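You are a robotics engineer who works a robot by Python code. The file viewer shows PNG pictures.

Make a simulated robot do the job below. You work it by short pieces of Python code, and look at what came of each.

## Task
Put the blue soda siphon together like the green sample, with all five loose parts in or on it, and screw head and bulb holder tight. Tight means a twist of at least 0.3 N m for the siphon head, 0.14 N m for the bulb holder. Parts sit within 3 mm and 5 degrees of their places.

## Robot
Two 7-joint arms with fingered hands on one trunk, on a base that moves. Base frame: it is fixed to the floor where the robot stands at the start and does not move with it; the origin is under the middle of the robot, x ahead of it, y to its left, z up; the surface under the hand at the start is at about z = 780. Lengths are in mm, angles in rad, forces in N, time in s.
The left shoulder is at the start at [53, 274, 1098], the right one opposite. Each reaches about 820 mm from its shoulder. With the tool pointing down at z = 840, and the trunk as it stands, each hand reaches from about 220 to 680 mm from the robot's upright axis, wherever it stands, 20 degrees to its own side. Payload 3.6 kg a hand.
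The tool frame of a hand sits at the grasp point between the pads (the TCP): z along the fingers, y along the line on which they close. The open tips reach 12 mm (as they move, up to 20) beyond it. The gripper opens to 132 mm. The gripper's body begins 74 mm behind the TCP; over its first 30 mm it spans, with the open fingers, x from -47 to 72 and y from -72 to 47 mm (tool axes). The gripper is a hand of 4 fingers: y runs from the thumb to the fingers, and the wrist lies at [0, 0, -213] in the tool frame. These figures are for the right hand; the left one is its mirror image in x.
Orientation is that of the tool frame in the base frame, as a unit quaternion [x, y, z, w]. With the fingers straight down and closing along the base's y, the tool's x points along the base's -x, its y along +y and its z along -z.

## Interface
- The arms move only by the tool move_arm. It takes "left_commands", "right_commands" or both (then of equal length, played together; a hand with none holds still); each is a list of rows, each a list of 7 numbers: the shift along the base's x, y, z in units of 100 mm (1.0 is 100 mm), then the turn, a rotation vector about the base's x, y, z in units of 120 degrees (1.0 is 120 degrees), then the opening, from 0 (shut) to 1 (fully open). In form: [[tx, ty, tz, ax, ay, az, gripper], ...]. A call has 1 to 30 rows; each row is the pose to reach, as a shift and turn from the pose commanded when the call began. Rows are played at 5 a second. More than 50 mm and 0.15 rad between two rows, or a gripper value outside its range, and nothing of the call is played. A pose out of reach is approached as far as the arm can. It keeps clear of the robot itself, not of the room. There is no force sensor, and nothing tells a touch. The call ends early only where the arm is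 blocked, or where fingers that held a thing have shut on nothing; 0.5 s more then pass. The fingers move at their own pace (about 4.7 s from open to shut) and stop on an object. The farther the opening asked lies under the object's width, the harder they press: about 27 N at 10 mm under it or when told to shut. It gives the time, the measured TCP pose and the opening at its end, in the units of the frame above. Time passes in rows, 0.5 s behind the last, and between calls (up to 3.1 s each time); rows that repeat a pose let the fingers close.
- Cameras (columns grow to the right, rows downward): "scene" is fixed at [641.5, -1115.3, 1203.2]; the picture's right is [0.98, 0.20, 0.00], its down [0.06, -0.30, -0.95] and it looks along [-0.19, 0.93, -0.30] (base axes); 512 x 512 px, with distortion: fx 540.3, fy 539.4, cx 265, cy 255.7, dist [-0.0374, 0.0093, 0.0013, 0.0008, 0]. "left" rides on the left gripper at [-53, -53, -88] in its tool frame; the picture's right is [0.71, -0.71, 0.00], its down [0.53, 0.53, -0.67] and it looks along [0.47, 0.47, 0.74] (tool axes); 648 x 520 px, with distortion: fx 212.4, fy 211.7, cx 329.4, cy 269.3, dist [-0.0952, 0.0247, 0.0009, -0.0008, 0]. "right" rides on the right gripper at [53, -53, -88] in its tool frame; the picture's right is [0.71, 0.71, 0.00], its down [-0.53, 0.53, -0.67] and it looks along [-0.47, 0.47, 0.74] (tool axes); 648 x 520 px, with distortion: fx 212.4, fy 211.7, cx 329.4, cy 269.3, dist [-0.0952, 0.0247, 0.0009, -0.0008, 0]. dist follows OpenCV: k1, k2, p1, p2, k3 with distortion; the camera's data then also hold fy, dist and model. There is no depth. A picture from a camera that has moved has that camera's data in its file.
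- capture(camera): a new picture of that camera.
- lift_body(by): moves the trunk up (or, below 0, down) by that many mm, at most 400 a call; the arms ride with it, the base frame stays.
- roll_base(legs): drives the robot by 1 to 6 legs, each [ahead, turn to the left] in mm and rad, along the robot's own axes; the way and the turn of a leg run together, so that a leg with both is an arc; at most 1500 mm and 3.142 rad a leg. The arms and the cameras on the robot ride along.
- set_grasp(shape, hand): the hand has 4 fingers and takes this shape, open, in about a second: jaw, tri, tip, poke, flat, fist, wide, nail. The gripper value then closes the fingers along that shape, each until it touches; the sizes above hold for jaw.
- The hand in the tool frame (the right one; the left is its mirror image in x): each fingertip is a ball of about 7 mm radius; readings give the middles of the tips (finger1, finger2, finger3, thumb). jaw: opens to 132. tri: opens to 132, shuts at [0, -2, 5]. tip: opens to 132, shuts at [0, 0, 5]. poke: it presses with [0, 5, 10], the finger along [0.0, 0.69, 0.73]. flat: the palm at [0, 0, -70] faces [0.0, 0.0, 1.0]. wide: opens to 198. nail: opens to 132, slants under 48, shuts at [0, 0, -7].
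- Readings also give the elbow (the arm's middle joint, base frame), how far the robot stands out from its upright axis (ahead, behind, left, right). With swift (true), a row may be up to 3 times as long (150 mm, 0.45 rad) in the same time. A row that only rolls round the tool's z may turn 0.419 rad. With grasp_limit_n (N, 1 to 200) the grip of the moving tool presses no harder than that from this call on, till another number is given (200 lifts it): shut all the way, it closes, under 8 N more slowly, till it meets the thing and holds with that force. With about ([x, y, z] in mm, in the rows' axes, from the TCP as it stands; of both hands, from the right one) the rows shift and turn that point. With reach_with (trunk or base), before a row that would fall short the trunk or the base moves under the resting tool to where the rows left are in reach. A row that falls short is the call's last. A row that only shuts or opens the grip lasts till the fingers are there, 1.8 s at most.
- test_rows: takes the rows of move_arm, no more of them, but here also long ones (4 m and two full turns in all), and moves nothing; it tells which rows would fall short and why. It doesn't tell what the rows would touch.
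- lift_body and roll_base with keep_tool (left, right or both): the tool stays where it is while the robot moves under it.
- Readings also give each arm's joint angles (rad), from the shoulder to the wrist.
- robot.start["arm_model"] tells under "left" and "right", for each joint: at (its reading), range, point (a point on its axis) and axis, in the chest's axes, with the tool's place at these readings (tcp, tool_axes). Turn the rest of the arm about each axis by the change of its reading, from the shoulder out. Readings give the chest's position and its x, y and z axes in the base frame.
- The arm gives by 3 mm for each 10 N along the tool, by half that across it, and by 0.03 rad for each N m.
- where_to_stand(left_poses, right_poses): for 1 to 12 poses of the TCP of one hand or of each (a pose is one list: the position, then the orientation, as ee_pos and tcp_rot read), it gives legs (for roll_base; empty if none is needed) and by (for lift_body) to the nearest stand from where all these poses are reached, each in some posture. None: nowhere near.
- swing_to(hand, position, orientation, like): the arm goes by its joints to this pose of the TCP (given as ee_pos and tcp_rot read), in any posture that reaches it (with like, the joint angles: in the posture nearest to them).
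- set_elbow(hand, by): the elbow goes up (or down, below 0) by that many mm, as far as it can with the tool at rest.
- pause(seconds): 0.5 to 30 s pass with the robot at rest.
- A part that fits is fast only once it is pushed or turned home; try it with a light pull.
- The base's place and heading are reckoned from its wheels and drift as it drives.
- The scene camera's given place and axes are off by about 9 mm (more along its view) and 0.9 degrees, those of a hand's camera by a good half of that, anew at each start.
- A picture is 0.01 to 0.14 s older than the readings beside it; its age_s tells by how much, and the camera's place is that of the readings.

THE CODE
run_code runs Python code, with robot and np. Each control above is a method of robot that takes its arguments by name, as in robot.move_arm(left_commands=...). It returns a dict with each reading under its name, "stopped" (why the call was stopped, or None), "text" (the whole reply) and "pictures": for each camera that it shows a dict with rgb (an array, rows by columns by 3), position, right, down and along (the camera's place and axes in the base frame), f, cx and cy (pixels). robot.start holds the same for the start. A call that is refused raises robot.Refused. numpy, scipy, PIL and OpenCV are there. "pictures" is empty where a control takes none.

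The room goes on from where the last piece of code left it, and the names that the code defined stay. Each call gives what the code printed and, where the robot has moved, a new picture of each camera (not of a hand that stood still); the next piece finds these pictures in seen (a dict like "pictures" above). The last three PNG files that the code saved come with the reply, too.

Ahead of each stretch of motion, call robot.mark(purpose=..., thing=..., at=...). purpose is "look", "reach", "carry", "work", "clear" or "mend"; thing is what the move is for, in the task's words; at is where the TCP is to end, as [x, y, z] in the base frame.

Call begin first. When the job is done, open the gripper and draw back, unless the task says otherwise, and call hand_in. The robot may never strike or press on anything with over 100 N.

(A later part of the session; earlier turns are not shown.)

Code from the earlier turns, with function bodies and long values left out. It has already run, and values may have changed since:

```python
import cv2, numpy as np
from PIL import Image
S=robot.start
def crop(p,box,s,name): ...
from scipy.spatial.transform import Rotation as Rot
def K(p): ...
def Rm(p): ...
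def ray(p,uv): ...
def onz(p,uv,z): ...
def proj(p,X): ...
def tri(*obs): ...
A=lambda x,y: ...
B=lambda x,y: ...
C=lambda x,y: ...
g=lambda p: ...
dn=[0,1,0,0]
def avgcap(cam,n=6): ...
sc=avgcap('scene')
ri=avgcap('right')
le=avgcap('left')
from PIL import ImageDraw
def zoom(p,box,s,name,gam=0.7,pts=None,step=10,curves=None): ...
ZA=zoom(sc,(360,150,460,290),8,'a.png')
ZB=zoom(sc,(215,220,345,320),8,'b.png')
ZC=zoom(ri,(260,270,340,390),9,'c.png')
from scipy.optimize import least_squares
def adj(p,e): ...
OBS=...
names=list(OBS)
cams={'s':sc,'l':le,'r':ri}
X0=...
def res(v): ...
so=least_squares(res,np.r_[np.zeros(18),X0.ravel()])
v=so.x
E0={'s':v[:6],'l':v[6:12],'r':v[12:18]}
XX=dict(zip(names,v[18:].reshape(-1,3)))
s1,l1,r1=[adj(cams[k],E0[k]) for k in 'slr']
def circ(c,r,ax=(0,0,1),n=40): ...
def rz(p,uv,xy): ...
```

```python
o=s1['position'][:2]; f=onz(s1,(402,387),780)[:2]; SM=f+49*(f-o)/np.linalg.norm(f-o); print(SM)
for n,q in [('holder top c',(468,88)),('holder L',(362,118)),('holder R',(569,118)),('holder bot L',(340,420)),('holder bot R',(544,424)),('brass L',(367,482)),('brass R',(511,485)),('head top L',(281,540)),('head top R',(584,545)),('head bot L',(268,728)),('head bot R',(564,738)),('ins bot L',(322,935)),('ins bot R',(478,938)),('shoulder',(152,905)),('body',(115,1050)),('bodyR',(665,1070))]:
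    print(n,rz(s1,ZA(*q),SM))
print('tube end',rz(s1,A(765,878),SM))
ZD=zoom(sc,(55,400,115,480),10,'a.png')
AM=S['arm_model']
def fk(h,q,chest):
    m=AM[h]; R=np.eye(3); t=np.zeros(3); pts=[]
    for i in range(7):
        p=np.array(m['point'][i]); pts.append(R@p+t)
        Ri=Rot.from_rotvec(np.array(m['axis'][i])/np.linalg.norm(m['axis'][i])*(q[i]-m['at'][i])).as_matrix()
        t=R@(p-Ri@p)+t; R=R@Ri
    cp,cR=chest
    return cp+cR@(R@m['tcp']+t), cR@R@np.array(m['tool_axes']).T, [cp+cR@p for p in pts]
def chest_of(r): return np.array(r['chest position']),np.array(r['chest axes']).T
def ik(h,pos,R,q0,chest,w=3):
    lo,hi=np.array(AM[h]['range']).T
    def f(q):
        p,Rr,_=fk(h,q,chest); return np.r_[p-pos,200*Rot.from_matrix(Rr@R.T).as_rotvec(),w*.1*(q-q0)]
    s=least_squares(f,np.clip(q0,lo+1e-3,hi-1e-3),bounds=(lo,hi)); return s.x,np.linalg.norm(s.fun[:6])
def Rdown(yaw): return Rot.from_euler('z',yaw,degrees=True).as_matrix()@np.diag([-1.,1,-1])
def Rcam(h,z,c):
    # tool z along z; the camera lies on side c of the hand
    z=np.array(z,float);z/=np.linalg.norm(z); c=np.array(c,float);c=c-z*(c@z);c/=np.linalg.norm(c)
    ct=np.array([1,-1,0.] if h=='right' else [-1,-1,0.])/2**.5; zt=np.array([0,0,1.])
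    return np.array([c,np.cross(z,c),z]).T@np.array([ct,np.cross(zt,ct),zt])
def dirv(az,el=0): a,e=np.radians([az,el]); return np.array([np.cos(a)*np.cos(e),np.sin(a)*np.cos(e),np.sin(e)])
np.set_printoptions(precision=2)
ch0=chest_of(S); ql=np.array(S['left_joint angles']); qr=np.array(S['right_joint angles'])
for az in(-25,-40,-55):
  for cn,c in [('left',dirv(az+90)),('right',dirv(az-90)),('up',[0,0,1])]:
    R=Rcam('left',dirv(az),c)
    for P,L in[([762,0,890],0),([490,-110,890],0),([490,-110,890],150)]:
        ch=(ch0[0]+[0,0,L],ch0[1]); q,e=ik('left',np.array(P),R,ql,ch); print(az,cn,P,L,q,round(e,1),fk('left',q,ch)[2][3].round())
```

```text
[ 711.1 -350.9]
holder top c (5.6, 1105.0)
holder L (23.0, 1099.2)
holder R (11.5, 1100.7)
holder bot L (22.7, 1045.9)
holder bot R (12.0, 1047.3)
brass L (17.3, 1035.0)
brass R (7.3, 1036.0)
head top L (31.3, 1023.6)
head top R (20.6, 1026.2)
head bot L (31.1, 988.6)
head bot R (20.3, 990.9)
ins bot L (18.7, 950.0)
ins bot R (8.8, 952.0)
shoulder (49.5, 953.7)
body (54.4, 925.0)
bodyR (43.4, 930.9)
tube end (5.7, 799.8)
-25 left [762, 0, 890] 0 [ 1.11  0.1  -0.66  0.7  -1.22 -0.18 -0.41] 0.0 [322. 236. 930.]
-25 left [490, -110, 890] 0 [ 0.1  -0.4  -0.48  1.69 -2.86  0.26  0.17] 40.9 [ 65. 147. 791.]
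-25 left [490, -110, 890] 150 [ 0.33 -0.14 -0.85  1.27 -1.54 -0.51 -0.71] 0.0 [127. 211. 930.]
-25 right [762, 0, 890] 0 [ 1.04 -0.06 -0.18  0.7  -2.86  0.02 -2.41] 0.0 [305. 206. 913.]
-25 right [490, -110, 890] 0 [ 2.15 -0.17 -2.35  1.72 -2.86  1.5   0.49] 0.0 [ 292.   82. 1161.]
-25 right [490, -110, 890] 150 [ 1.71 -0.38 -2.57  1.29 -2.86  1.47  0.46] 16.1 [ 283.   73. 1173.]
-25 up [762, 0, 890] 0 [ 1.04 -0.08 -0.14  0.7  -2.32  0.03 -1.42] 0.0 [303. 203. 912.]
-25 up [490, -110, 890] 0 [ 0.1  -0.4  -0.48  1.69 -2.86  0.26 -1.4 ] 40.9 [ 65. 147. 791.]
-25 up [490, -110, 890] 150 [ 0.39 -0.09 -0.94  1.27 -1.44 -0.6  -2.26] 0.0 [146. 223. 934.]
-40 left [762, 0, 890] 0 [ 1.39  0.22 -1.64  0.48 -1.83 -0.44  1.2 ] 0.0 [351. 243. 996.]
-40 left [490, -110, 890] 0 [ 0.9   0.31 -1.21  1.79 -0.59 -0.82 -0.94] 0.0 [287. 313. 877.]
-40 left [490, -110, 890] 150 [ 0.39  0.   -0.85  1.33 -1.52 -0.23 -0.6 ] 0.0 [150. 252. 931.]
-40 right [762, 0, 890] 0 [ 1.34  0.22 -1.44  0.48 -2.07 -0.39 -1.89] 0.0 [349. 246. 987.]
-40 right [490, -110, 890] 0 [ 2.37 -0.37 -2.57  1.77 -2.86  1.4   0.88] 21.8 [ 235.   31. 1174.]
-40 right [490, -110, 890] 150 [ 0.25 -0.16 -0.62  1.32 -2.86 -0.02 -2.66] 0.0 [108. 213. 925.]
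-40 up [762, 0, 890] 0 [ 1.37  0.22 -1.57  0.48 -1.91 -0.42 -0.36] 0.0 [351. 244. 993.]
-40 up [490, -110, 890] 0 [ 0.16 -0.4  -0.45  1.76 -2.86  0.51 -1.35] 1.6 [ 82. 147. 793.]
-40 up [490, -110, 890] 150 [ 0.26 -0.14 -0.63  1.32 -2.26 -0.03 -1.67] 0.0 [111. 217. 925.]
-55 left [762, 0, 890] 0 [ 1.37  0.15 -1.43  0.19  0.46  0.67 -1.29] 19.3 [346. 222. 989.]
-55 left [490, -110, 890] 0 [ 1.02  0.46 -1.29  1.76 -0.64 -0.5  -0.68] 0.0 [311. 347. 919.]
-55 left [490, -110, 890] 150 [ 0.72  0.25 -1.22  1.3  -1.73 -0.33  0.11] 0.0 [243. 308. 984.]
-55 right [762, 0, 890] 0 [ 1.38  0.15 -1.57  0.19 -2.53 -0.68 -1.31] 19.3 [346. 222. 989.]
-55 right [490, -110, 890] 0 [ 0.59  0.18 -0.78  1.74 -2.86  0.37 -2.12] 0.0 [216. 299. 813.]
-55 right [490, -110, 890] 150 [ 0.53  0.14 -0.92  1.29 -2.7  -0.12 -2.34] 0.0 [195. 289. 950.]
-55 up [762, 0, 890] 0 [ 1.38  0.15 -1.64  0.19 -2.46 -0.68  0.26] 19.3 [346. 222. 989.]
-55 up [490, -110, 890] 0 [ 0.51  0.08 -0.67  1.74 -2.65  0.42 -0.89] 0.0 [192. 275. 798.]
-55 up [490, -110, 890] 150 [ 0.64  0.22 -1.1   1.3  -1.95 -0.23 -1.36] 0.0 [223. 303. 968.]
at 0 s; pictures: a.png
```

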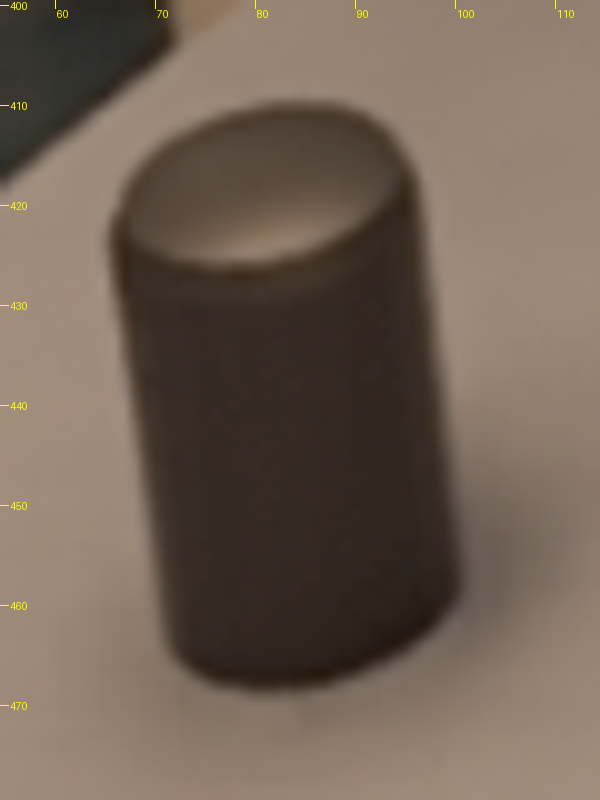

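```python
from scipy.interpolate import PchipInterpolator
cmd={h:{'p':(np.array(S[h+'_ee_pos'])+fk(h,np.array(S[h+'_joint angles']),ch0)[0])/2,'R':Rdown(0),'w':132.} for h in('left','right')}
WMAX={'left':132.,'right':132.}
LOG=[]; last=S
def ease(n,a=0.2):
    t=np.linspace(0,1,1001); v=np.clip(np.minimum(t,1-t)/a,0,1)*.85+.15; s=np.r_[0,np.cumsum((v[1:]+v[:-1])/2)]; s/=s[-1]
    return np.interp(np.arange(1,n+1)/n,t,s)
def path(h,n,p=None,R=None,w=None,via=None,yaw=None,st=None,a=0.2,rs=(0,1)):
    c=st or cmd[h]; p=c['p'] if p is None else np.array(p,float); w=c['w'] if w is None else w
    rv=np.array([0,0,np.radians(yaw)]) if yaw is not None else (np.zeros(3) if R is None else Rot.from_matrix(R@c['R'].T).as_rotvec())
    pts=np.array([c['p']]+list(via or [])+[p],float)
    if via:
        d=np.r_[0,np.cumsum(np.linalg.norm(np.diff(pts,axis=0),axis=1))]; f=PchipInterpolator(d/d[-1],pts)
    else: f=lambda s:pts[0]+s*(pts[1]-pts[0])
    return [{'p':f(s),'R':Rot.from_rotvec(rv*np.clip((s-rs[0])/(rs[1]-rs[0]),0,1)).as_matrix()@c['R'],'w':w} for s in ease(n,a)]
def rows(h,L):
    c=cmd[h]
    return [[float(x) for x in np.r_[(k['p']-c['p'])/100,Rot.from_matrix(k['R']@c['R'].T).as_rotvec()/np.radians(120),np.clip(k['w']/WMAX[h],0,1)]] for k in L]
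def args(left,right):
    n=max(len(x) for x in(left,right) if x); a={}
    for h,L in(('left',left),('right',right)):
        if L: a[h+'_commands']=rows(h,L+[L[-1]]*(n-len(L)))
    return a
def steps(h,L):
    L=[cmd[h]]+L
    return round(max(np.linalg.norm(a['p']-b['p']) for a,b in zip(L,L[1:])),1),round(max(Rot.from_matrix(a['R']@b['R'].T).magnitude() for a,b in zip(L,L[1:])),3)
def test(left=None,right=None):
    print([steps(h,L) for h,L in(('left',left),('right',right)) if L]); print(robot.test_rows(**args(left,right))['text'])
def report(r,hs=('left','right')):
    global last; last=r
    print('t',r['t'],'stopped',r['stopped'],'chest',r['chest position'])
    for h in hs:
        e=np.array(r[h+'_ee_pos'])-cmd[h]['p']; er=np.degrees((Rot.from_quat(r[h+'_tcp_rot'])*Rot.from_matrix(cmd[h]['R']).inv()).as_rotvec())
        pf,Rf,_=fk(h,np.array(r[h+'_joint angles']),chest_of(r))
        print(h,'cmd',cmd[h]['p'].round(1),'err',e.round(1),'fk err',(pf-cmd[h]['p']).round(1),'rot err',er.round(2),'fk rot',np.degrees(Rot.from_matrix(Rf@cmd[h]['R'].T).as_rotvec()).round(2),'w',r[h+'_width'],'\n   q',r[h+'_joint angles'],'elbow',r[h+'_elbow'],'\n   tips',r[h+'_fingertips'])
def go(left=None,right=None,**kw):
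    r=robot.move_arm(**args(left,right),**kw)
    for h,L in(('left',left),('right',right)):
        if L: cmd[h]=dict(L[-1])
    LOG.append(({h:dict(cmd[h]) for h in cmd},{k:v for k,v in r.items() if k!='pictures'}))
    report(r,[h for h,L in(('left',left),('right',right)) if L])
    extra=[l for l in r['text'].split('\n') if not l.startswith(('left_','right_','t:','trunk','robot x','stands','chest'))]
    if extra: print(extra)
    return r
RB=Rcam('left',dirv(-33,-8),dirv(57))
L1=path('left',28,[655,70,1010],RB,132); R1=path('right',28,[440,-165,985],yaw=190,w=100)
test(L1,R1)
L2=path('left',12,[766,-3,872],st=L1[-1]); R2=path('right',12,[441.5,-146,805],yaw=73.5,st=R1[-1])
test(L1[1::2]+L2,R1[1::2]+R2)
```

```text
[(np.float64(11.4), 0.093), (np.float64(5.4), 0.143)]
right hand would fall short: row 25, 26, 27, 28 (row 25: joint 3, 7 at its end (1 is at the shoulder); short by 2.0 mm and 2.269 rad; another posture of the arm reaches the last pose; with reach_with the robot looks for a place from which the rows are in reach)
left fingertips at the last pose, as now bent (base frame): [[681.0, 115.0, 959.0], [625.0, 28.0, 959.0], [637.0, 20.0, 1061.0], [693.0, 107.0, 1061.0]]
right fingertips at the last pose, as now bent (base frame): [[511.0, -153.0, 981.0], [452.0, -236.0, 981.0], [369.0, -178.0, 981.0], [427.0, -94.0, 981.0]]
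[(np.float64(22.8), 0.185), (np.float64(18.2), 0.285)]
right hand would fall short: row 13, 14, 15, 16, 17, 18, 19, 20, 21, 22, 23, 24, 25, 26 (row 13: joint 3, 7 at its end (1 is at the shoulder); short by 3.0 mm and 2.199 rad; another posture of the arm reaches the last pose; with reach_with the robot looks for a place from which the rows are in reach)
left fingertips at the last pose, as now bent (base frame): [[792.0, 42.0, 821.0], [736.0, -45.0, 821.0], [748.0, -53.0, 923.0], [804.0, 34.0, 923.0]]
right fingertips at the last pose, as now bent (base frame): [[449.0, -75.0, 801.0], [513.0, -155.0, 801.0], [433.0, -218.0, 801.0], [369.0, -138.0, 801.0]]
at 0 s; pictures: scene
```

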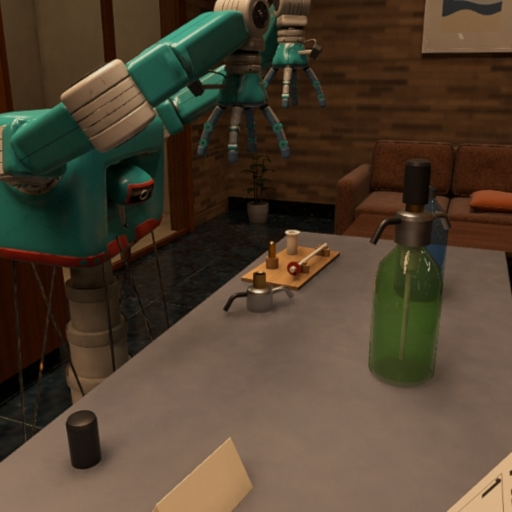

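```python
def rows(h,L):
    c=cmd[h]; out=[]; prev=np.zeros(3)
    for k in L:
        rv=Rot.from_matrix(k['R']@c['R'].T).as_rotvec(); a=np.linalg.norm(rv)
        if a>1e-6: rv=min([rv*(a+2*np.pi*j)/a for j in(-1,0,1)],key=lambda x:np.linalg.norm(x-prev))
        prev=rv
        out.append([float(x) for x in np.r_[(k['p']-c['p'])/100,rv/np.radians(120),np.clip(k['w']/WMAX[h],0,1)]])
    return out
test(L1,R1)
test(L1[1::2]+L2,R1[1::2]+R2)
```

```text
[(np.float64(11.4), 0.093), (np.float64(5.4), 0.143)]
every row is in reach
left fingertips at the last pose, as now bent (base frame): [[681.0, 115.0, 959.0], [625.0, 28.0, 959.0], [637.0, 20.0, 1061.0], [693.0, 107.0, 1061.0]]
right fingertips at the last pose, as now bent (base frame): [[511.0, -153.0, 981.0], [452.0, -236.0, 981.0], [369.0, -178.0, 981.0], [427.0, -94.0, 981.0]]
[(np.float64(22.8), 0.185), (np.float64(18.2), 0.285)]
every row is in reach
left fingertips at the last pose, as now bent (base frame): [[792.0, 42.0, 821.0], [736.0, -45.0, 821.0], [748.0, -53.0, 923.0], [804.0, 34.0, 923.0]]
right fingertips at the last pose, as now bent (base frame): [[449.0, -75.0, 801.0], [513.0, -155.0, 801.0], [433.0, -218.0, 801.0], [369.0, -138.0, 801.0]]
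at 0 s; pictures: scene
```

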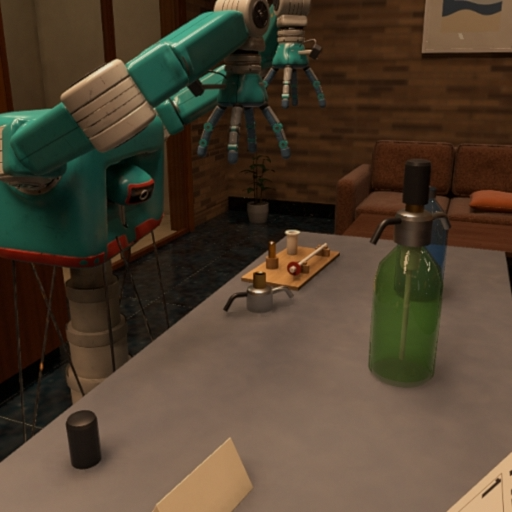

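```python
robot.mark(purpose='reach',thing='blue soda siphon bottle (left hand) and siphon head (right hand)',at=[655,70,1010])
r=robot.set_grasp(shape='wide',hand='left'); WMAX['left']=198.; cmd['left']['w']=198.; report(r)
L1=path('left',28,[655,70,1010],RB,198)
r1_=go(L1,R1)
```

```text
t 0.9 stopped None chest [13.8, 0.1, 1071.6]
left cmd [ 456.1  145.4 1168.1] err [ 0.9 -0.2 -1.3] fk err [-0.5  0.2 -0. ] rot err [ 0.    0.   -0.11] fk rot [ 0.02  0.07 -0.01] w 193.7 
   q [2.012, 0.815, -1.103, 1.325, -1.164, 2.011, -0.48] elbow [312.7, 359.2, 1250.0] 
   tips [[-103.9, -0.2, -17.5], [0.9, 103.4, -16.6], [103.7, -0.1, -16.6], [0.0, -104.0, -19.1]]
right cmd [ 431.  -217.  1099.3] err [ 1.3  0.4 -0.9] fk err [-1.  -0.2  0.4] rot err [0.11 0.11 0.  ] fk rot [ 0.06  0.13 -0.02] w 131.8 
   q [1.703, 1.026, -0.892, 1.7, -1.23, 2.009, 2.737] elbow [305.9, -444.2, 1181.7] 
   tips [[72.9, -0.1, 5.1], [0.2, 71.8, 5.2], [-71.7, 0.2, 5.2], [0.1, -73.2, 5.3]]
t 7.7 stopped None chest [13.7, 0.1, 1071.9]
left cmd [ 655.   70. 1010.] err [-0.3  0.5  0. ] fk err [-1.7 -0.2  1.7] rot err [0.03 0.24 0.05] fk rot [-0.02  0.15  0.16] w 196.0 
   q [1.042, 0.674, -0.763, 1.71, -2.786, 0.639, 1.585] elbow [310.8, 410.8, 967.2] 
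   tips [[-103.1, 0.2, -17.8], [-0.5, 103.8, -17.4], [103.5, -0.1, -18.5], [-0.2, -105.0, -19.3]]
right cmd [ 440. -165.  985.] err [-2.4 -1.6  1.3] fk err [-2.4 -1.8  2.5] rot err [-0.21 -0.25 -0.13] fk rot [-0.03 -0.24 -0.1 ] w 97.0 
   q [1.581, 0.925, -1.051, 1.827, -1.384, 1.77, -0.478] elbow [325.5, -424.1, 1135.5] 
   tips [[56.0, -0.5, 5.3], [0.4, 56.4, 5.7], [-56.2, -0.2, 5.3], [0.0, -56.3, 4.9]]
["left joints allow a turn about the tool's z of: [4.712, -2.618]", "right joints allow a turn about the tool's z of: [3.491, -2.443]"]
at 8 s; pictures: scene, right, left
```

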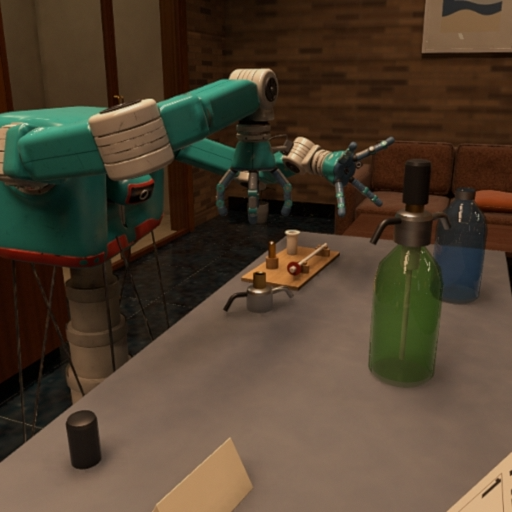

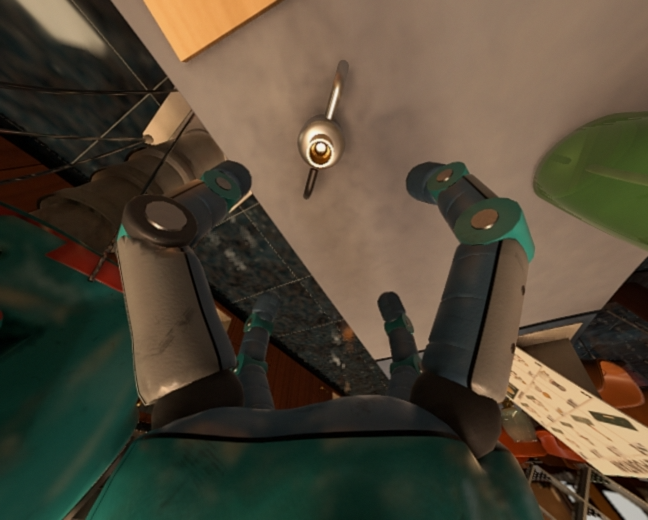

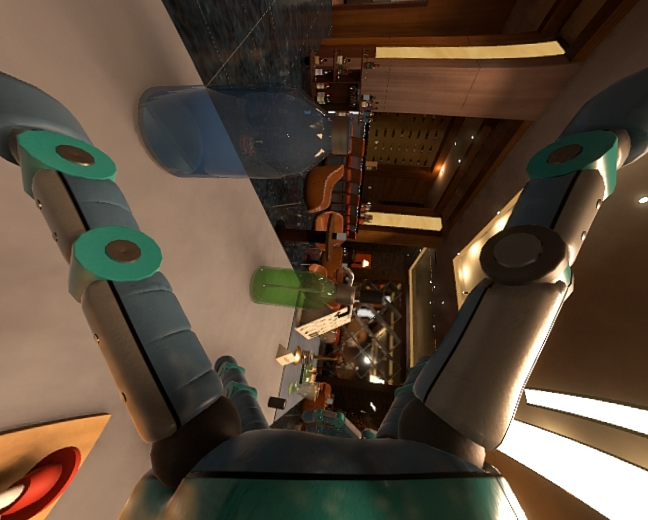

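```python
sc2=avgcap('scene');ri2=avgcap('right');le2=avgcap('left')
def virt(p,target,name,f=1200,size=(900,900),up=(0,0,1),gam=0.8,pts=None):
    z=np.array(target,float)-p['position'];z/=np.linalg.norm(z);x=np.cross(z,up);x/=np.linalg.norm(x);y=np.cross(z,x)
    W,H=size;u,v=np.meshgrid(np.arange(W)-W/2,np.arange(H)-H/2)
    D=(u[...,None]*x+v[...,None]*y+f*z)@Rm(p); a=D[...,0]/D[...,2];b=D[...,1]/D[...,2];k1,k2,p1,p2,_=p['dist'];r2=a*a+b*b;s=1+k1*r2+k2*r2*r2
    mu=p['f']*(a*s+2*p1*a*b+p2*(r2+2*a*a))+p['cx'];mv=p['fy']*(b*s+p1*(r2+2*b*b)+2*p2*a*b)+p['cy']
    im=Image.fromarray(cv2.remap((255*(p['rgb']/255.)**gam).astype(np.uint8),mu.astype('f'),mv.astype('f'),cv2.INTER_CUBIC))
    if pts is not None:
        d=ImageDraw.Draw(im)
        for X in pts:
            Y=X-p['position'];a,b=W/2+f*(Y@x)/(Y@z),H/2+f*(Y@y)/(Y@z);d.ellipse([a-1,b-1,a+1,b+1],fill='cyan')
    im.save(name)
    return lambda a,b:(float(mu[int(b),int(a)]),float(mv[int(b),int(a)]))
s2,l2,r2=adj(sc2,E0['s']),adj(le2,E0['l']),adj(ri2,E0['r'])
o,d=ray(r2,(565,405)); virt(r2,o+d*500,'a.png',f=1700)
o,d=ray(l2,(322,325)); virt(l2,o+d*500,'b.png',f=1500)
print(tri((s2,(465,190)),(l2,(348,133))))
VB=virt(l2,[835,0,900],'c.png',f=750)
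```

```text
(array([ 832.47,   -0.35, 1005.49]), [1.6, 1.6])
at 8 s; pictures: a.png, b.png, c.png
```

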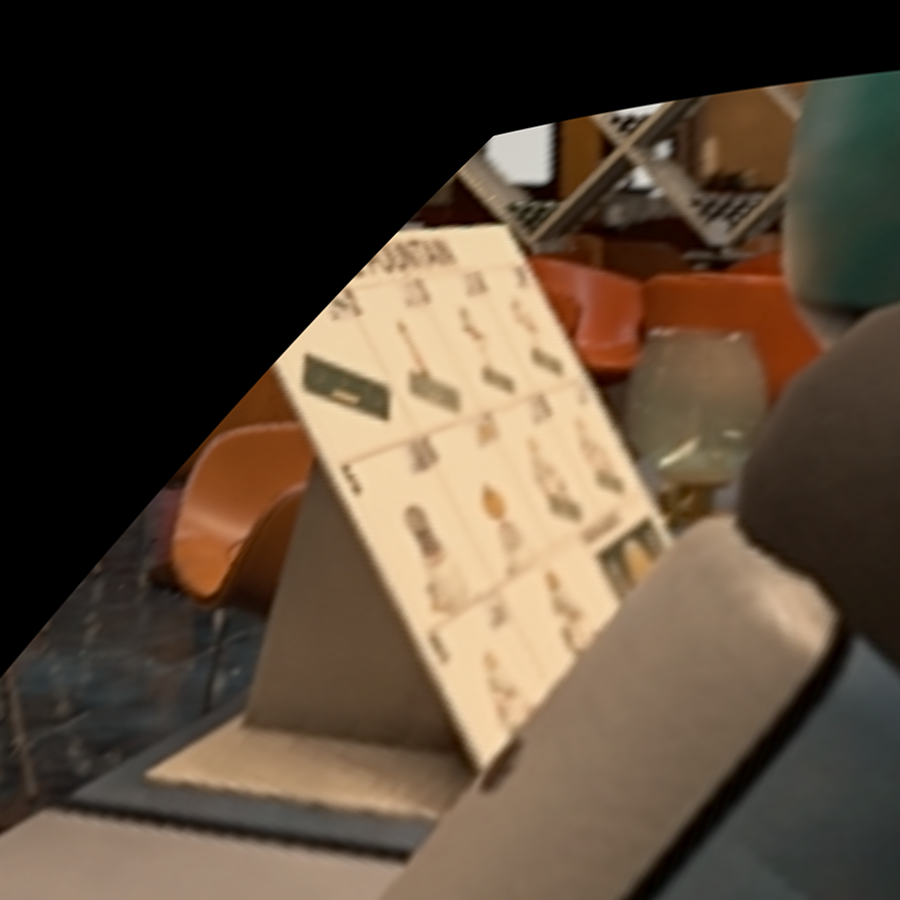

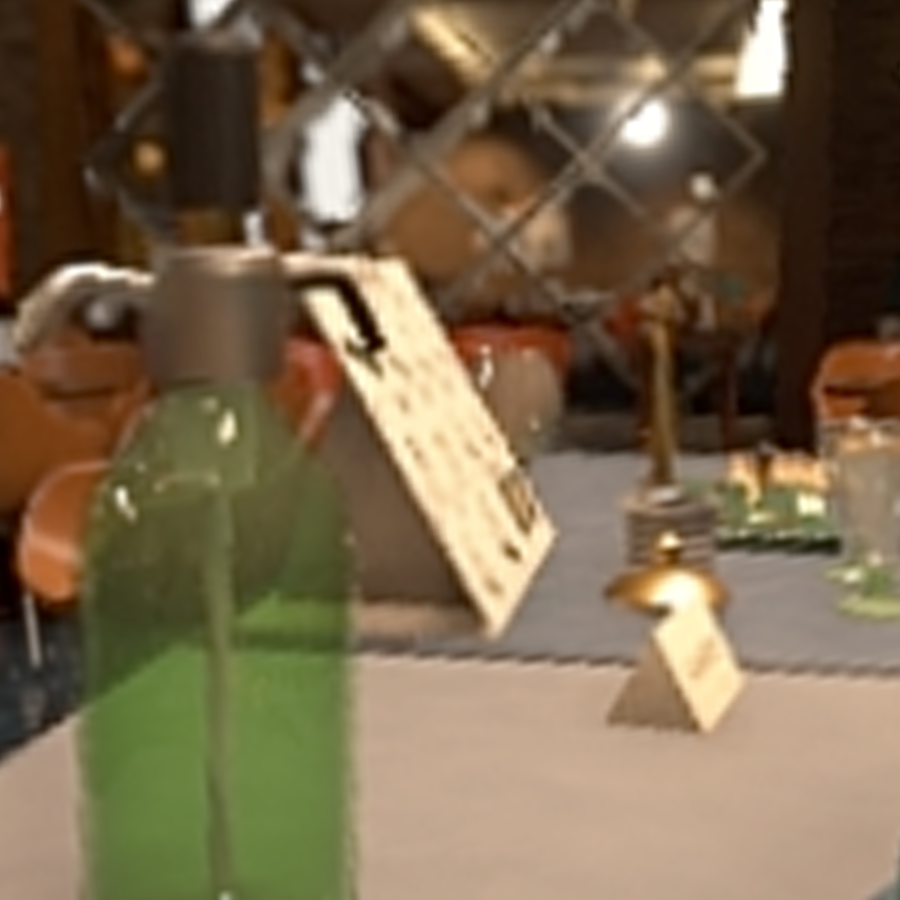

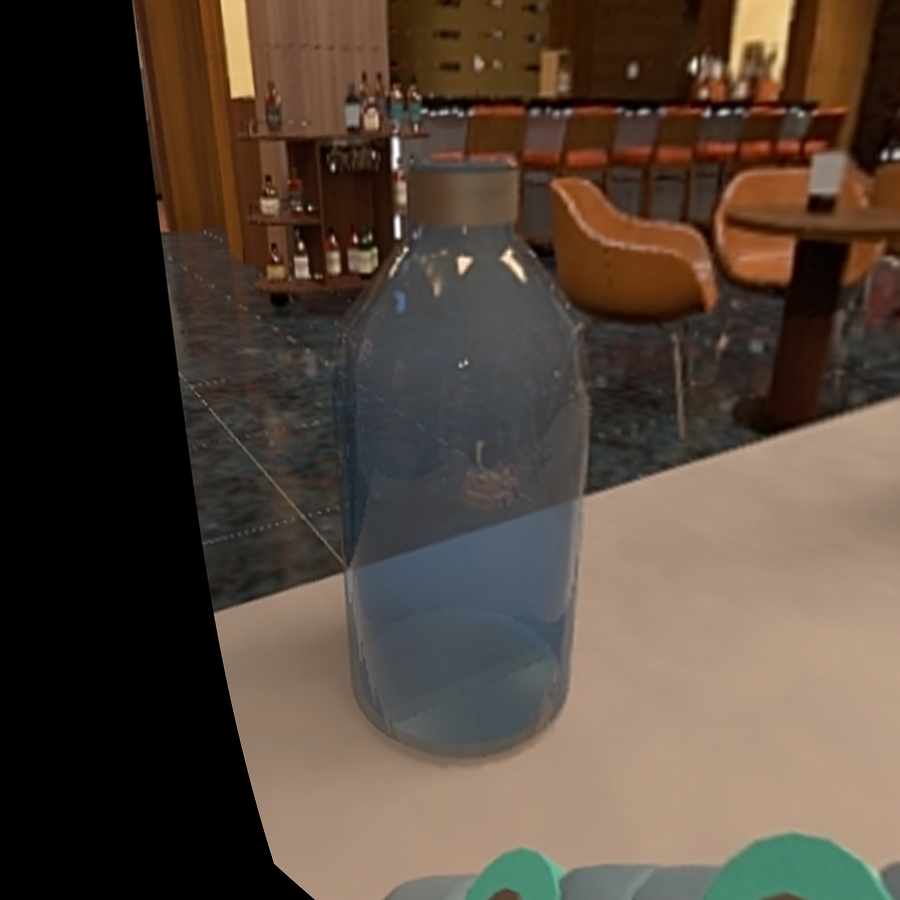

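```python
def Rq(r,h): return Rot.from_quat(r[h+'_tcp_rot']).as_matrix()
for r in(S,r1_):
    for h in('left','right'):
        p=r['pictures'][h]; pf,Rf,_=fk(h,np.array(r[h+'_joint angles']),chest_of(r))
        print(h,(p['position']-r[h+'_ee_pos'])@Rq(r,h),(p['position']-pf)@Rf,[(np.array(p[k])@Rq(r,h)*100).round(1) for k in('right','down','along')])
print(ri2['position'],r1_['pictures']['right']['position'])
print(robot.where_to_stand(left_poses=[[836,-3,872]+list(Rot.from_matrix(RB).as_quat())],right_poses=[[441.5,-146,805]+list(Rot.from_matrix(Rdown(263.5)).as_quat())])['text'])
test(path('left',6,[836,-3,872]))
for z in(100,150,200): print(z,onz(l1,(358,171),z),onz(l1,(403,218),z),onz(r1,(380,50),z),onz(r1,(420,0),z),onz(r1,(497,97),z))
```

```text
left [-53.5  -51.49 -87.3 ] [-54.93 -51.5  -85.72] [array([ 70.6, -70.8,   0.1]), array([ 52.6,  52.4, -66.9]), array([47.4, 47.3, 74.3])]
right [ 53.67 -55.83 -86.4 ] [ 51.42 -54.9  -85.43] [array([70.7, 70.7,  0.2]), array([-52.6,  52.7, -66.7]), array([-47.3,  47.1,  74.5])]
Traceback (most recent call last):
  File "code11", line 5, in <module>
    p=r['pictures'][h]; pf,Rf,_=fk(h,np.array(r[h+'_joint angles']),chest_of(r))
      ~~~~~~~~~~~~~^^^
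KeyError: 'left'
at 8 s; pictures: none, as the robot has not moved
```

```python
r=r1_
for h,p in(('left',le2),('right',ri2)):
    pf,Rf,_=fk(h,np.array(r[h+'_joint angles']),chest_of(r))
    print(h,(p['position']-r[h+'_ee_pos'])@Rq(r,h),(p['position']-pf)@Rf,[(np.array(p[k])@Rq(r,h)*100).round(1) for k in('right','down','along')])
print(robot.capture(camera='scene')['text'])
print(robot.where_to_stand(left_poses=[[836,-3,872]+list(Rot.from_matrix(RB).as_quat())],right_poses=[[441.5,-146,805]+list(Rot.from_matrix(Rdown(263.5)).as_quat())])['text'])
test(path('left',6,[836,-3,872]))
for z in(100,150,200): print(z,onz(l1,(358,171),z),onz(l1,(403,218),z),onz(r1,(380,50),z),onz(r1,(420,0),z),onz(r1,(497,97),z))
```

```text
left [-53.96 -53.31 -88.04] [-56.04 -53.35 -86.86] [array([ 70.7, -70.7,  -0.3]), array([ 52.5,  52.8, -66.7]), array([47.3, 47.1, 74.5])]
right [ 54.47 -50.7  -86.82] [ 54.58 -51.1  -85.45] [array([70.9, 70.6,  0.3]), array([-52.5,  53. , -66.6]), array([-47.1,  47. ,  74.6])]
taken
legs: [[150.0, 0.0]]
by: -100.0
[(np.float64(48.0), 0.0)]
left hand would fall short: row 5, 6 (row 5: the arm is stretched; short by 30.0 mm and 0.0 rad; the last pose is in reach with the trunk moved by -150.0 mm; with reach_with the robot looks for a place from which the rows are in reach)
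left fingertips at the last pose, as now bent (base frame): [[852.0, 74.0, 802.0], [772.0, -49.0, 802.0], [790.0, -60.0, 948.0], [869.0, 64.0, 949.0]]
100 [157.69 226.44 100.  ] [-246.95  208.73  100.  ] [ 159.3  -221.15  100.  ] [  -4.46 -222.36  100.  ] [-117.04  232.5   100.  ]
150 [172.93 220.64 150.  ] [-214.16  203.69  150.  ] [ 169.48 -223.4   150.  ] [  13.25 -224.55  150.  ] [-94.15 209.4  150.  ]
200 [188.16 214.83 200.  ] [-181.37  198.65  200.  ] [ 179.66 -225.65  200.  ] [  30.96 -226.74  200.  ] [-71.26 186.3  200.  ]
at 8 s; pictures: scene
```

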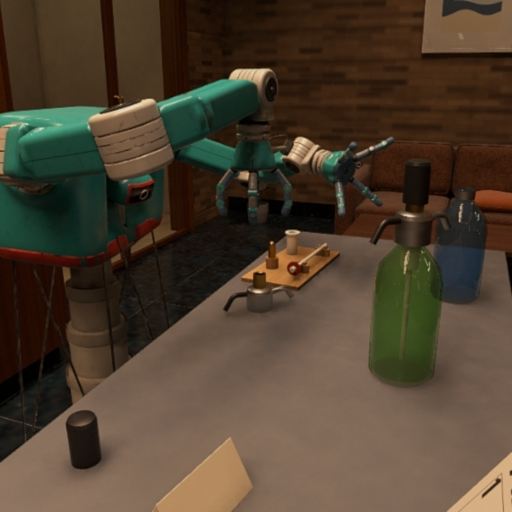

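```python
robot.mark(purpose='reach',thing='blue soda siphon bottle',at=[655,70,1010])
r=robot.roll_base(legs=[[58,-0.17]],keep_tool='both'); report(r); print(r['robot x, y, heading'],r['chest axes'])
r2_=r
```

```text
t 10.2 stopped None chest [76.6, 2.1, 1071.6]
left cmd [ 655.   70. 1010.] err [ 1.2 -1.2  1.7] fk err [ 2.1 -0.5  1.9] rot err [ 0.29 -0.08 -0.25] fk rot [ 0.27 -0.13 -0.21] w 196.0 
   q [0.688, 0.737, -0.445, 2.143, -2.859, 0.937, 1.494] elbow [373.3, 416.0, 904.2] 
   tips [[-103.1, 0.2, -17.8], [-0.5, 103.8, -17.4], [103.5, -0.1, -18.5], [-0.2, -105.0, -19.3]]
right cmd [ 440. -165.  985.] err [-0.3 -2.5  1.2] fk err [ 1.  -2.3  2.4] rot err [-0.11 -0.01 -0.36] fk rot [-0.17  0.02 -0.2 ] w 97.0 
   q [1.646, 0.785, -1.073, 1.876, -1.358, 1.751, -0.443] elbow [334.8, -431.9, 1146.0] 
   tips [[56.0, -0.5, 5.3], [0.4, 56.4, 5.7], [-56.2, -0.2, 5.3], [0.0, -56.3, 4.9]]
[62.3, 2.4, -0.168] [[0.9838, -0.1675, -0.0636], [0.1679, 0.9858, 0.0], [0.0627, -0.0106, 0.998]]
at 10 s; pictures: scene
```

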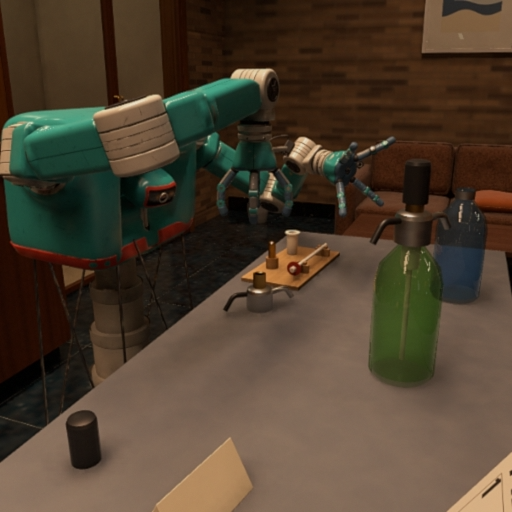

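```python
def ike(h,pos,R,q0,chest,ez,lim=False):
    def f(q):
        p,Rr,pts=fk(h,q,chest); return np.r_[p-pos,200*Rot.from_matrix(Rr@R.T).as_rotvec(),.3*(pts[3][2]-ez)]
    s=least_squares(f,q0); return s.x,np.linalg.norm(s.fun[:6]),fk(h,s.x,chest)[2]
ch1=chest_of(r2_)
for P,L in[([655,70,1010],0),([836,-3,872],0),([836,-3,872],60),([520,-110,872],150)]:
    ch=(ch1[0]+[0,0,L],ch1[1]); q=np.array(r2_['left_joint angles'])
    for ez in(900,940,980,1020,1060,1100):
        q,e,pts=ike('left',np.array(P),RB,q,ch,ez); print(P,L,q,round(e,1),pts[3].round())
sc3=avgcap('scene');ri3=avgcap('right');le3=avgcap('left')
l3,r3=adj(le3,E0['l']),adj(ri3,E0['r'])
Z1=zoom(ri2,(280,50,380,210),6,'a.png');Z2=zoom(ri3,(280,50,380,210),6,'b.png')
def bottle_pts(x,y,z=780): return np.vstack([circ([x,y,z+h],r) for h,r in[(0,49),(140,49),(225,18.5),(205,18.5)]])
VB=virt(l3,[835,0,900],'c.png',f=750,pts=bottle_pts(832.5,0))
```

```text
[655, 70, 1010] 0 [ 0.68  0.73 -0.45  2.15 -2.87  0.94  1.5 ] 0.0 [373. 416. 900.]
[655, 70, 1010] 0 [ 0.77  0.88 -0.59  2.16 -2.92  0.9   1.72] 0.0 [384. 440. 940.]
[655, 70, 1010] 0 [ 0.87  0.99 -0.75  2.16 -2.98  0.87  1.92] 0.0 [393. 455. 980.]
[655, 70, 1010] 0 [ 1.    1.09 -0.93  2.17 -3.05  0.85  2.12] 0.0 [ 401.  463. 1020.]
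[655, 70, 1010] 0 [ 1.16  1.16 -1.13  2.17 -3.12  0.84  2.31] 0.0 [ 406.  464. 1060.]
[655, 70, 1010] 0 [ 1.35  1.2  -1.37  2.18 -3.2   0.85  2.51] 0.0 [ 411.  460. 1100.]
[836, -3, 872] 0 [ 0.93  0.31 -0.49  1.   -2.74  0.23  1.04] 0.0 [416. 269. 900.]
[836, -3, 872] 0 [ 1.05  0.47 -0.9   1.01 -3.39  0.21  2.1 ] 0.0 [439. 296. 940.]
[836, -3, 872] 0 [ 1.2   0.55 -1.25  1.01 -3.74  0.29  2.77] 0.0 [456. 302. 980.]
[836, -3, 872] 0 [ 1.35  0.58 -1.6   1.01 -3.84  0.4   3.19] 0.0 [ 468.  294. 1020.]
[836, -3, 872] 0 [ 1.53  0.54 -1.99  1.01 -3.81  0.53  3.54] 0.0 [ 475.  269. 1060.]
[836, -3, 872] 0 [ 1.74  0.34 -2.6   1.   -3.63  0.71  4.01] 0.0 [ 469.  202. 1100.]
[836, -3, 872] 60 [ 0.86 -0.    0.12  0.82 -2.08  0.29 -0.3 ] 3.6 [381. 200. 930.]
[836, -3, 872] 60 [ 0.88  0.13 -0.2   0.78 -1.93  0.16 -0.11] 0.0 [397. 228. 940.]
[836, -3, 872] 60 [ 1.02  0.37 -0.91  0.79 -1.2  -0.14 -0.14] 0.0 [429. 269. 980.]
[836, -3, 872] 60 [ 1.18  0.45 -1.39  0.8  -1.1  -0.32  0.22] 0.0 [ 449.  272. 1020.]
[836, -3, 872] 60 [ 1.36  0.43 -1.88  0.8  -0.9  -0.5   0.5 ] 0.0 [ 463.  254. 1060.]
[836, -3, 872] 60 [ 1.6   0.17 -2.85  0.78 -0.4  -0.75  1.05] 0.1 [ 458.  175. 1100.]
[520, -110, 872] 150 [ 0.11 -0.04 -0.74  1.58 -4.2   0.42  1.86] 0.2 [174. 239. 912.]
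[520, -110, 872] 150 [-0.14 -0.41 -0.38  1.56 -2.83  0.13  0.02] 0.0 [ 95. 149. 940.]
[520, -110, 872] 150 [-0.24 -0.67 -0.17  1.55 -2.12  0.33 -0.98] 0.0 [ 78.  89. 980.]
[520, -110, 872] 150 [-0.26 -0.88  0.05  1.55 -2.08  0.53 -1.26] 0.0 [  82.   46. 1020.]
[520, -110, 872] 150 [-0.15 -1.07  0.37  1.56 -2.13  0.72 -1.44] 0.0 [ 101.   13. 1060.]
[520, -110, 872] 150 [ 0.7  -1.21  1.43  1.6  -2.18  0.9  -1.61] 0.0 [ 133.  -12. 1100.]
at 10 s; pictures: a.png, b.png, c.png
```

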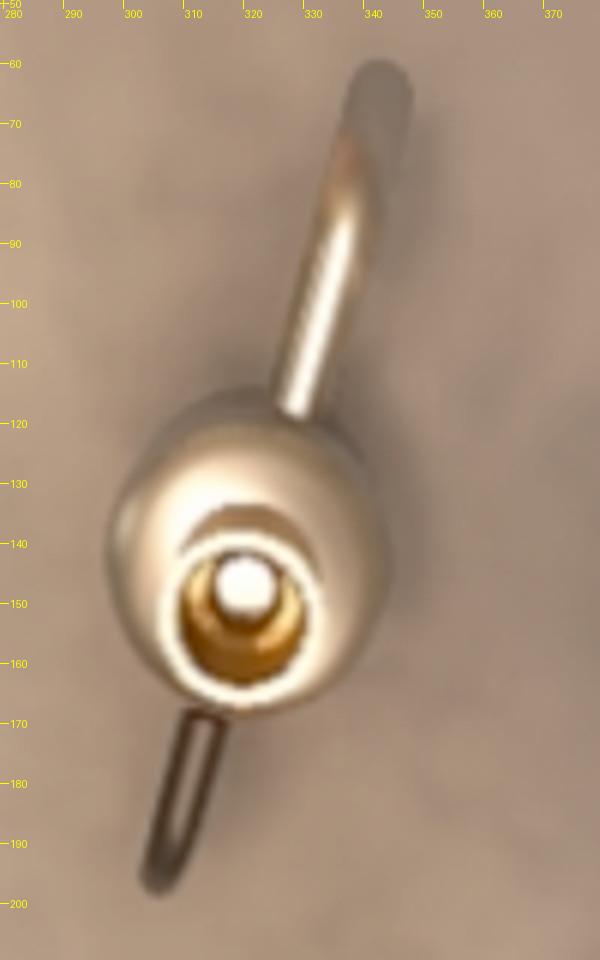

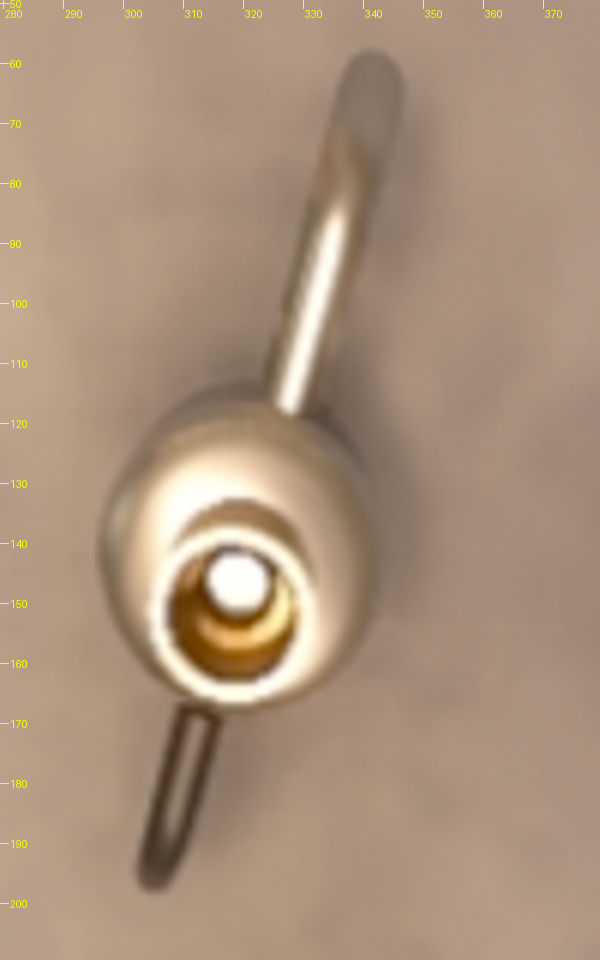

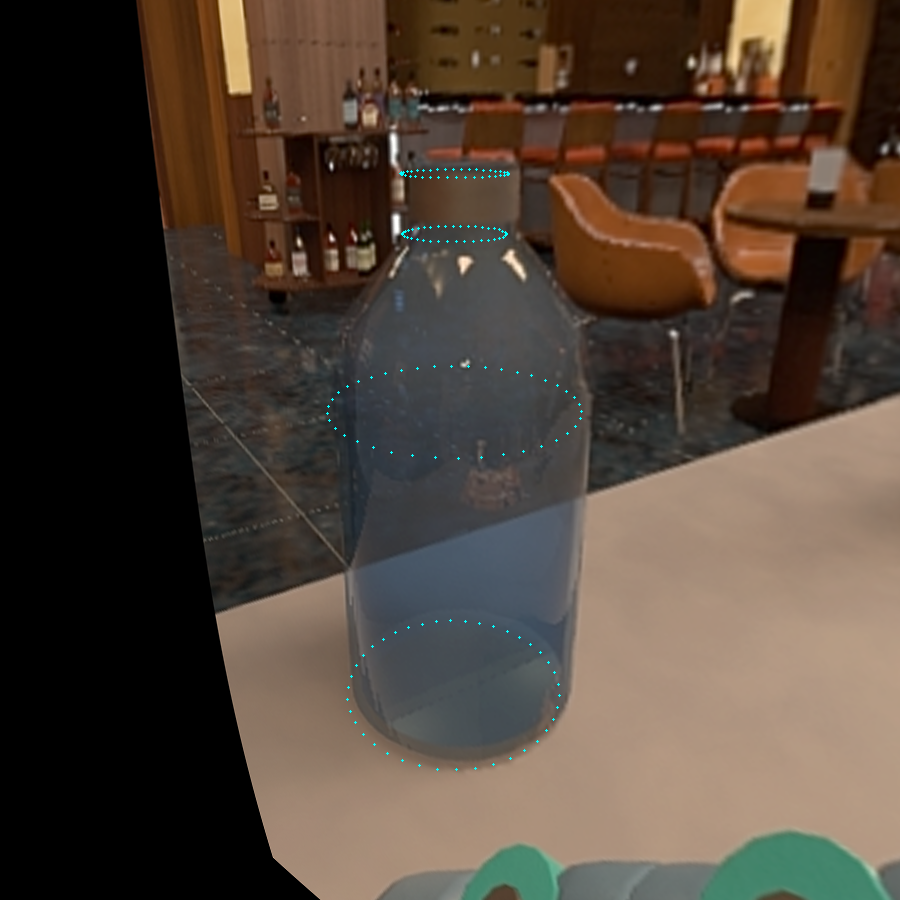

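```python
ch=(ch1[0]+[0,0,100],ch1[1])
q,e=ik('left',np.array([838,-6,872]),RB,np.array([1.02,.37,-.91,.79,-1.2,-.14,-.14]),ch); print(q,e)
if e<1 and q[3]>0.45:
    robot.mark(purpose='reach',thing='blue soda siphon bottle',at=[655,70,1010])
    r=robot.lift_body(by=100,keep_tool='both'); report(r); print(r['chest axes']); r3_=r
    print('head',onz(r3,Z2(233,615),853),onz(r2,Z1(241,618),853),onz(r3,Z2(372,70),795),onz(r3,Z2(153,875),788))
    L2=path('left',14,[795,21,890],via=[[745,45,960]]); R2=path('right',14,[441.5,-146,890],yaw=73.5,w=85)
    test(L2+path('left',3,[838,-6,872],st=L2[-1]),R2)
```

```text
[ 1.14  0.28 -1.35  0.49 -1.64 -0.33  0.71] 0.006268110092943468
t 12.3 stopped None chest [66.5, 1.7, 1172.3]
left cmd [ 655.   70. 1010.] err [ 3.4 -1.7 -0.4] fk err [ 1.  -2.4  0.7] rot err [ 0.35 -0.01 -0.24] fk rot [ 0.34  0.02 -0.2 ] w 196.0 
   q [0.353, 0.342, -0.264, 1.986, -2.859, 0.744, 0.967] elbow [280.2, 343.6, 901.7] 
   tips [[-103.1, 0.2, -17.8], [-0.5, 103.8, -17.4], [103.5, -0.1, -18.5], [-0.2, -105.0, -19.3]]
right cmd [ 440. -165.  985.] err [ 1.2 -4.9 -0.5] fk err [-1.1 -4.1  1.4] rot err [-0.01  0.11 -0.36] fk rot [-0.07  0.16 -0.19] w 97.0 
   q [1.45, 0.738, -1.211, 1.902, -1.557, 1.599, -0.461] elbow [331.3, -433.0, 1191.0] 
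   tips [[56.0, -0.5, 5.3], [0.4, 56.4, 5.7], [-56.2, -0.2, 5.3], [0.0, -56.3, 4.9]]
[[0.9856, -0.1678, -0.0219], [0.1679, 0.9858, 0.0], [0.0216, -0.0037, 0.9998]]
head [ 446.16 -145.04  853.  ] [ 445.3  -145.74  853.  ] [505.79 -99.08 795.  ] [ 386.08 -190.23  788.  ]
[(np.float64(21.6), 0.0), (np.float64(8.3), 0.11)]
left hand would fall short: row 17 (row 17: the arm is stretched; short by 5.0 mm and 0.0 rad; the last pose is in reach with the trunk moved by -100.0 mm; with reach_with the robot looks for a place from which the rows are in reach)
left fingertips at the last pose, as now bent (base frame): [[857.0, 70.0, 802.0], [777.0, -53.0, 802.0], [794.0, -65.0, 947.0], [874.0, 59.0, 949.0]]
right fingertips at the last pose, as now bent (base frame): [[449.0, -93.0, 886.0], [498.0, -155.0, 886.0], [436.0, -204.0, 886.0], [386.0, -142.0, 886.0]]
at 12 s; pictures: scene
```

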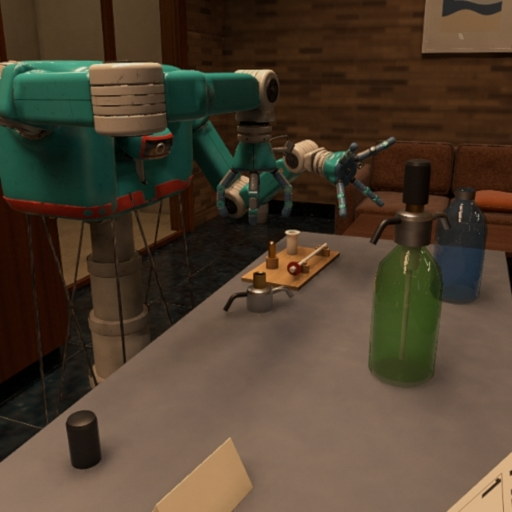

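```python
def resync(h,dp,drot=(0,0,0)):
    cmd[h]['p']=cmd[h]['p']+np.array(dp); cmd[h]['R']=Rot.from_rotvec(np.radians(drot)).as_matrix()@cmd[h]['R']
resync('left',[2.2,-1.8,0.2],[.33,0,-.22]); resync('right',[0,-3.8,0.3],[-.05,.1,-.28])
RB=Rcam('left',dirv(-25,-11),dirv(65))
L2=path('left',14,[791,16,892],RB,via=[[742,42,962]]); R2=path('right',14,[444,-145.5,890],Rdown(262.8),w=85)
test(L2+path('left',4,[843,-8,874],st=L2[-1]),R2)
```

```text
[(np.float64(18.1), 0.013), (np.float64(8.4), 0.11)]
every row is in reach
left fingertips at the last pose, as now bent (base frame): [[845.0, 73.0, 805.0], [783.0, -61.0, 805.0], [809.0, -72.0, 950.0], [870.0, 62.0, 951.0]]
right fingertips at the last pose, as now bent (base frame): [[452.0, -89.0, 886.0], [500.0, -151.0, 886.0], [438.0, -200.0, 886.0], [388.0, -137.0, 886.0]]
at 12 s; pictures: scene
```

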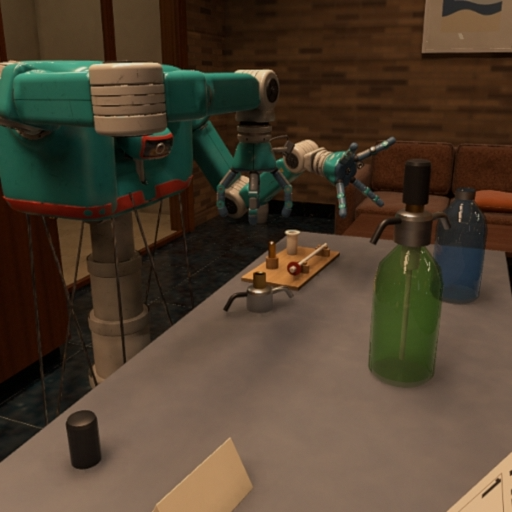

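```python
robot.mark(purpose='reach',thing='blue soda siphon bottle (left hand) and siphon head (right hand)',at=[838,-6,874])
r4_=go(L2,R2)
sc4=avgcap('scene');ri4=avgcap('right');le4=avgcap('left')
l4,r4=adj(le4,E0['l']),adj(ri4,E0['r'])
Z1=zoom(ri4,(200,90,460,290),4,'a.png')
Z2=zoom(le4,(0,0,648,520),2,'b.png',pts=proj(l4,bottle_pts(834,-4)),step=50)
```

```text
t 15.6 stopped None chest [66.7, 1.7, 1172.0]
left cmd [791.  16. 892.] err [-0.6  1.8 -0.4] fk err [-1.6  1.1  2.1] rot err [-0.32 -0.22 -0.27] fk rot [-0.35 -0.3  -0.09] w 196.0 
   q [0.637, -0.07, 0.063, 1.093, -2.82, 0.309, 0.421] elbow [328.6, 199.9, 930.1] 
   tips [[-103.1, 0.2, -17.8], [-0.5, 103.8, -17.4], [103.5, -0.1, -18.5], [-0.2, -105.0, -19.3]]
right cmd [ 444.  -145.5  890. ] err [0.1 0.3 0.8] fk err [-0.1  0.2  3. ] rot err [-0.09 -0.08  0.07] fk rot [-0.08 -0.1   0.08] w 84.1 
   q [1.356, 0.616, -1.367, 1.815, -1.73, 1.45, -1.719] elbow [338.6, -410.0, 1146.9] 
   tips [[49.0, -0.4, 4.6], [-0.1, 49.4, 4.1], [-49.5, -0.5, 5.3], [0.6, -49.2, 5.0]]
["left joints allow a turn about the tool's z of: [3.491, -0.524]", "right joints allow a turn about the tool's z of: [4.887, -1.222]"]
at 16 s; pictures: scene, right, left, a.png, b.png
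```

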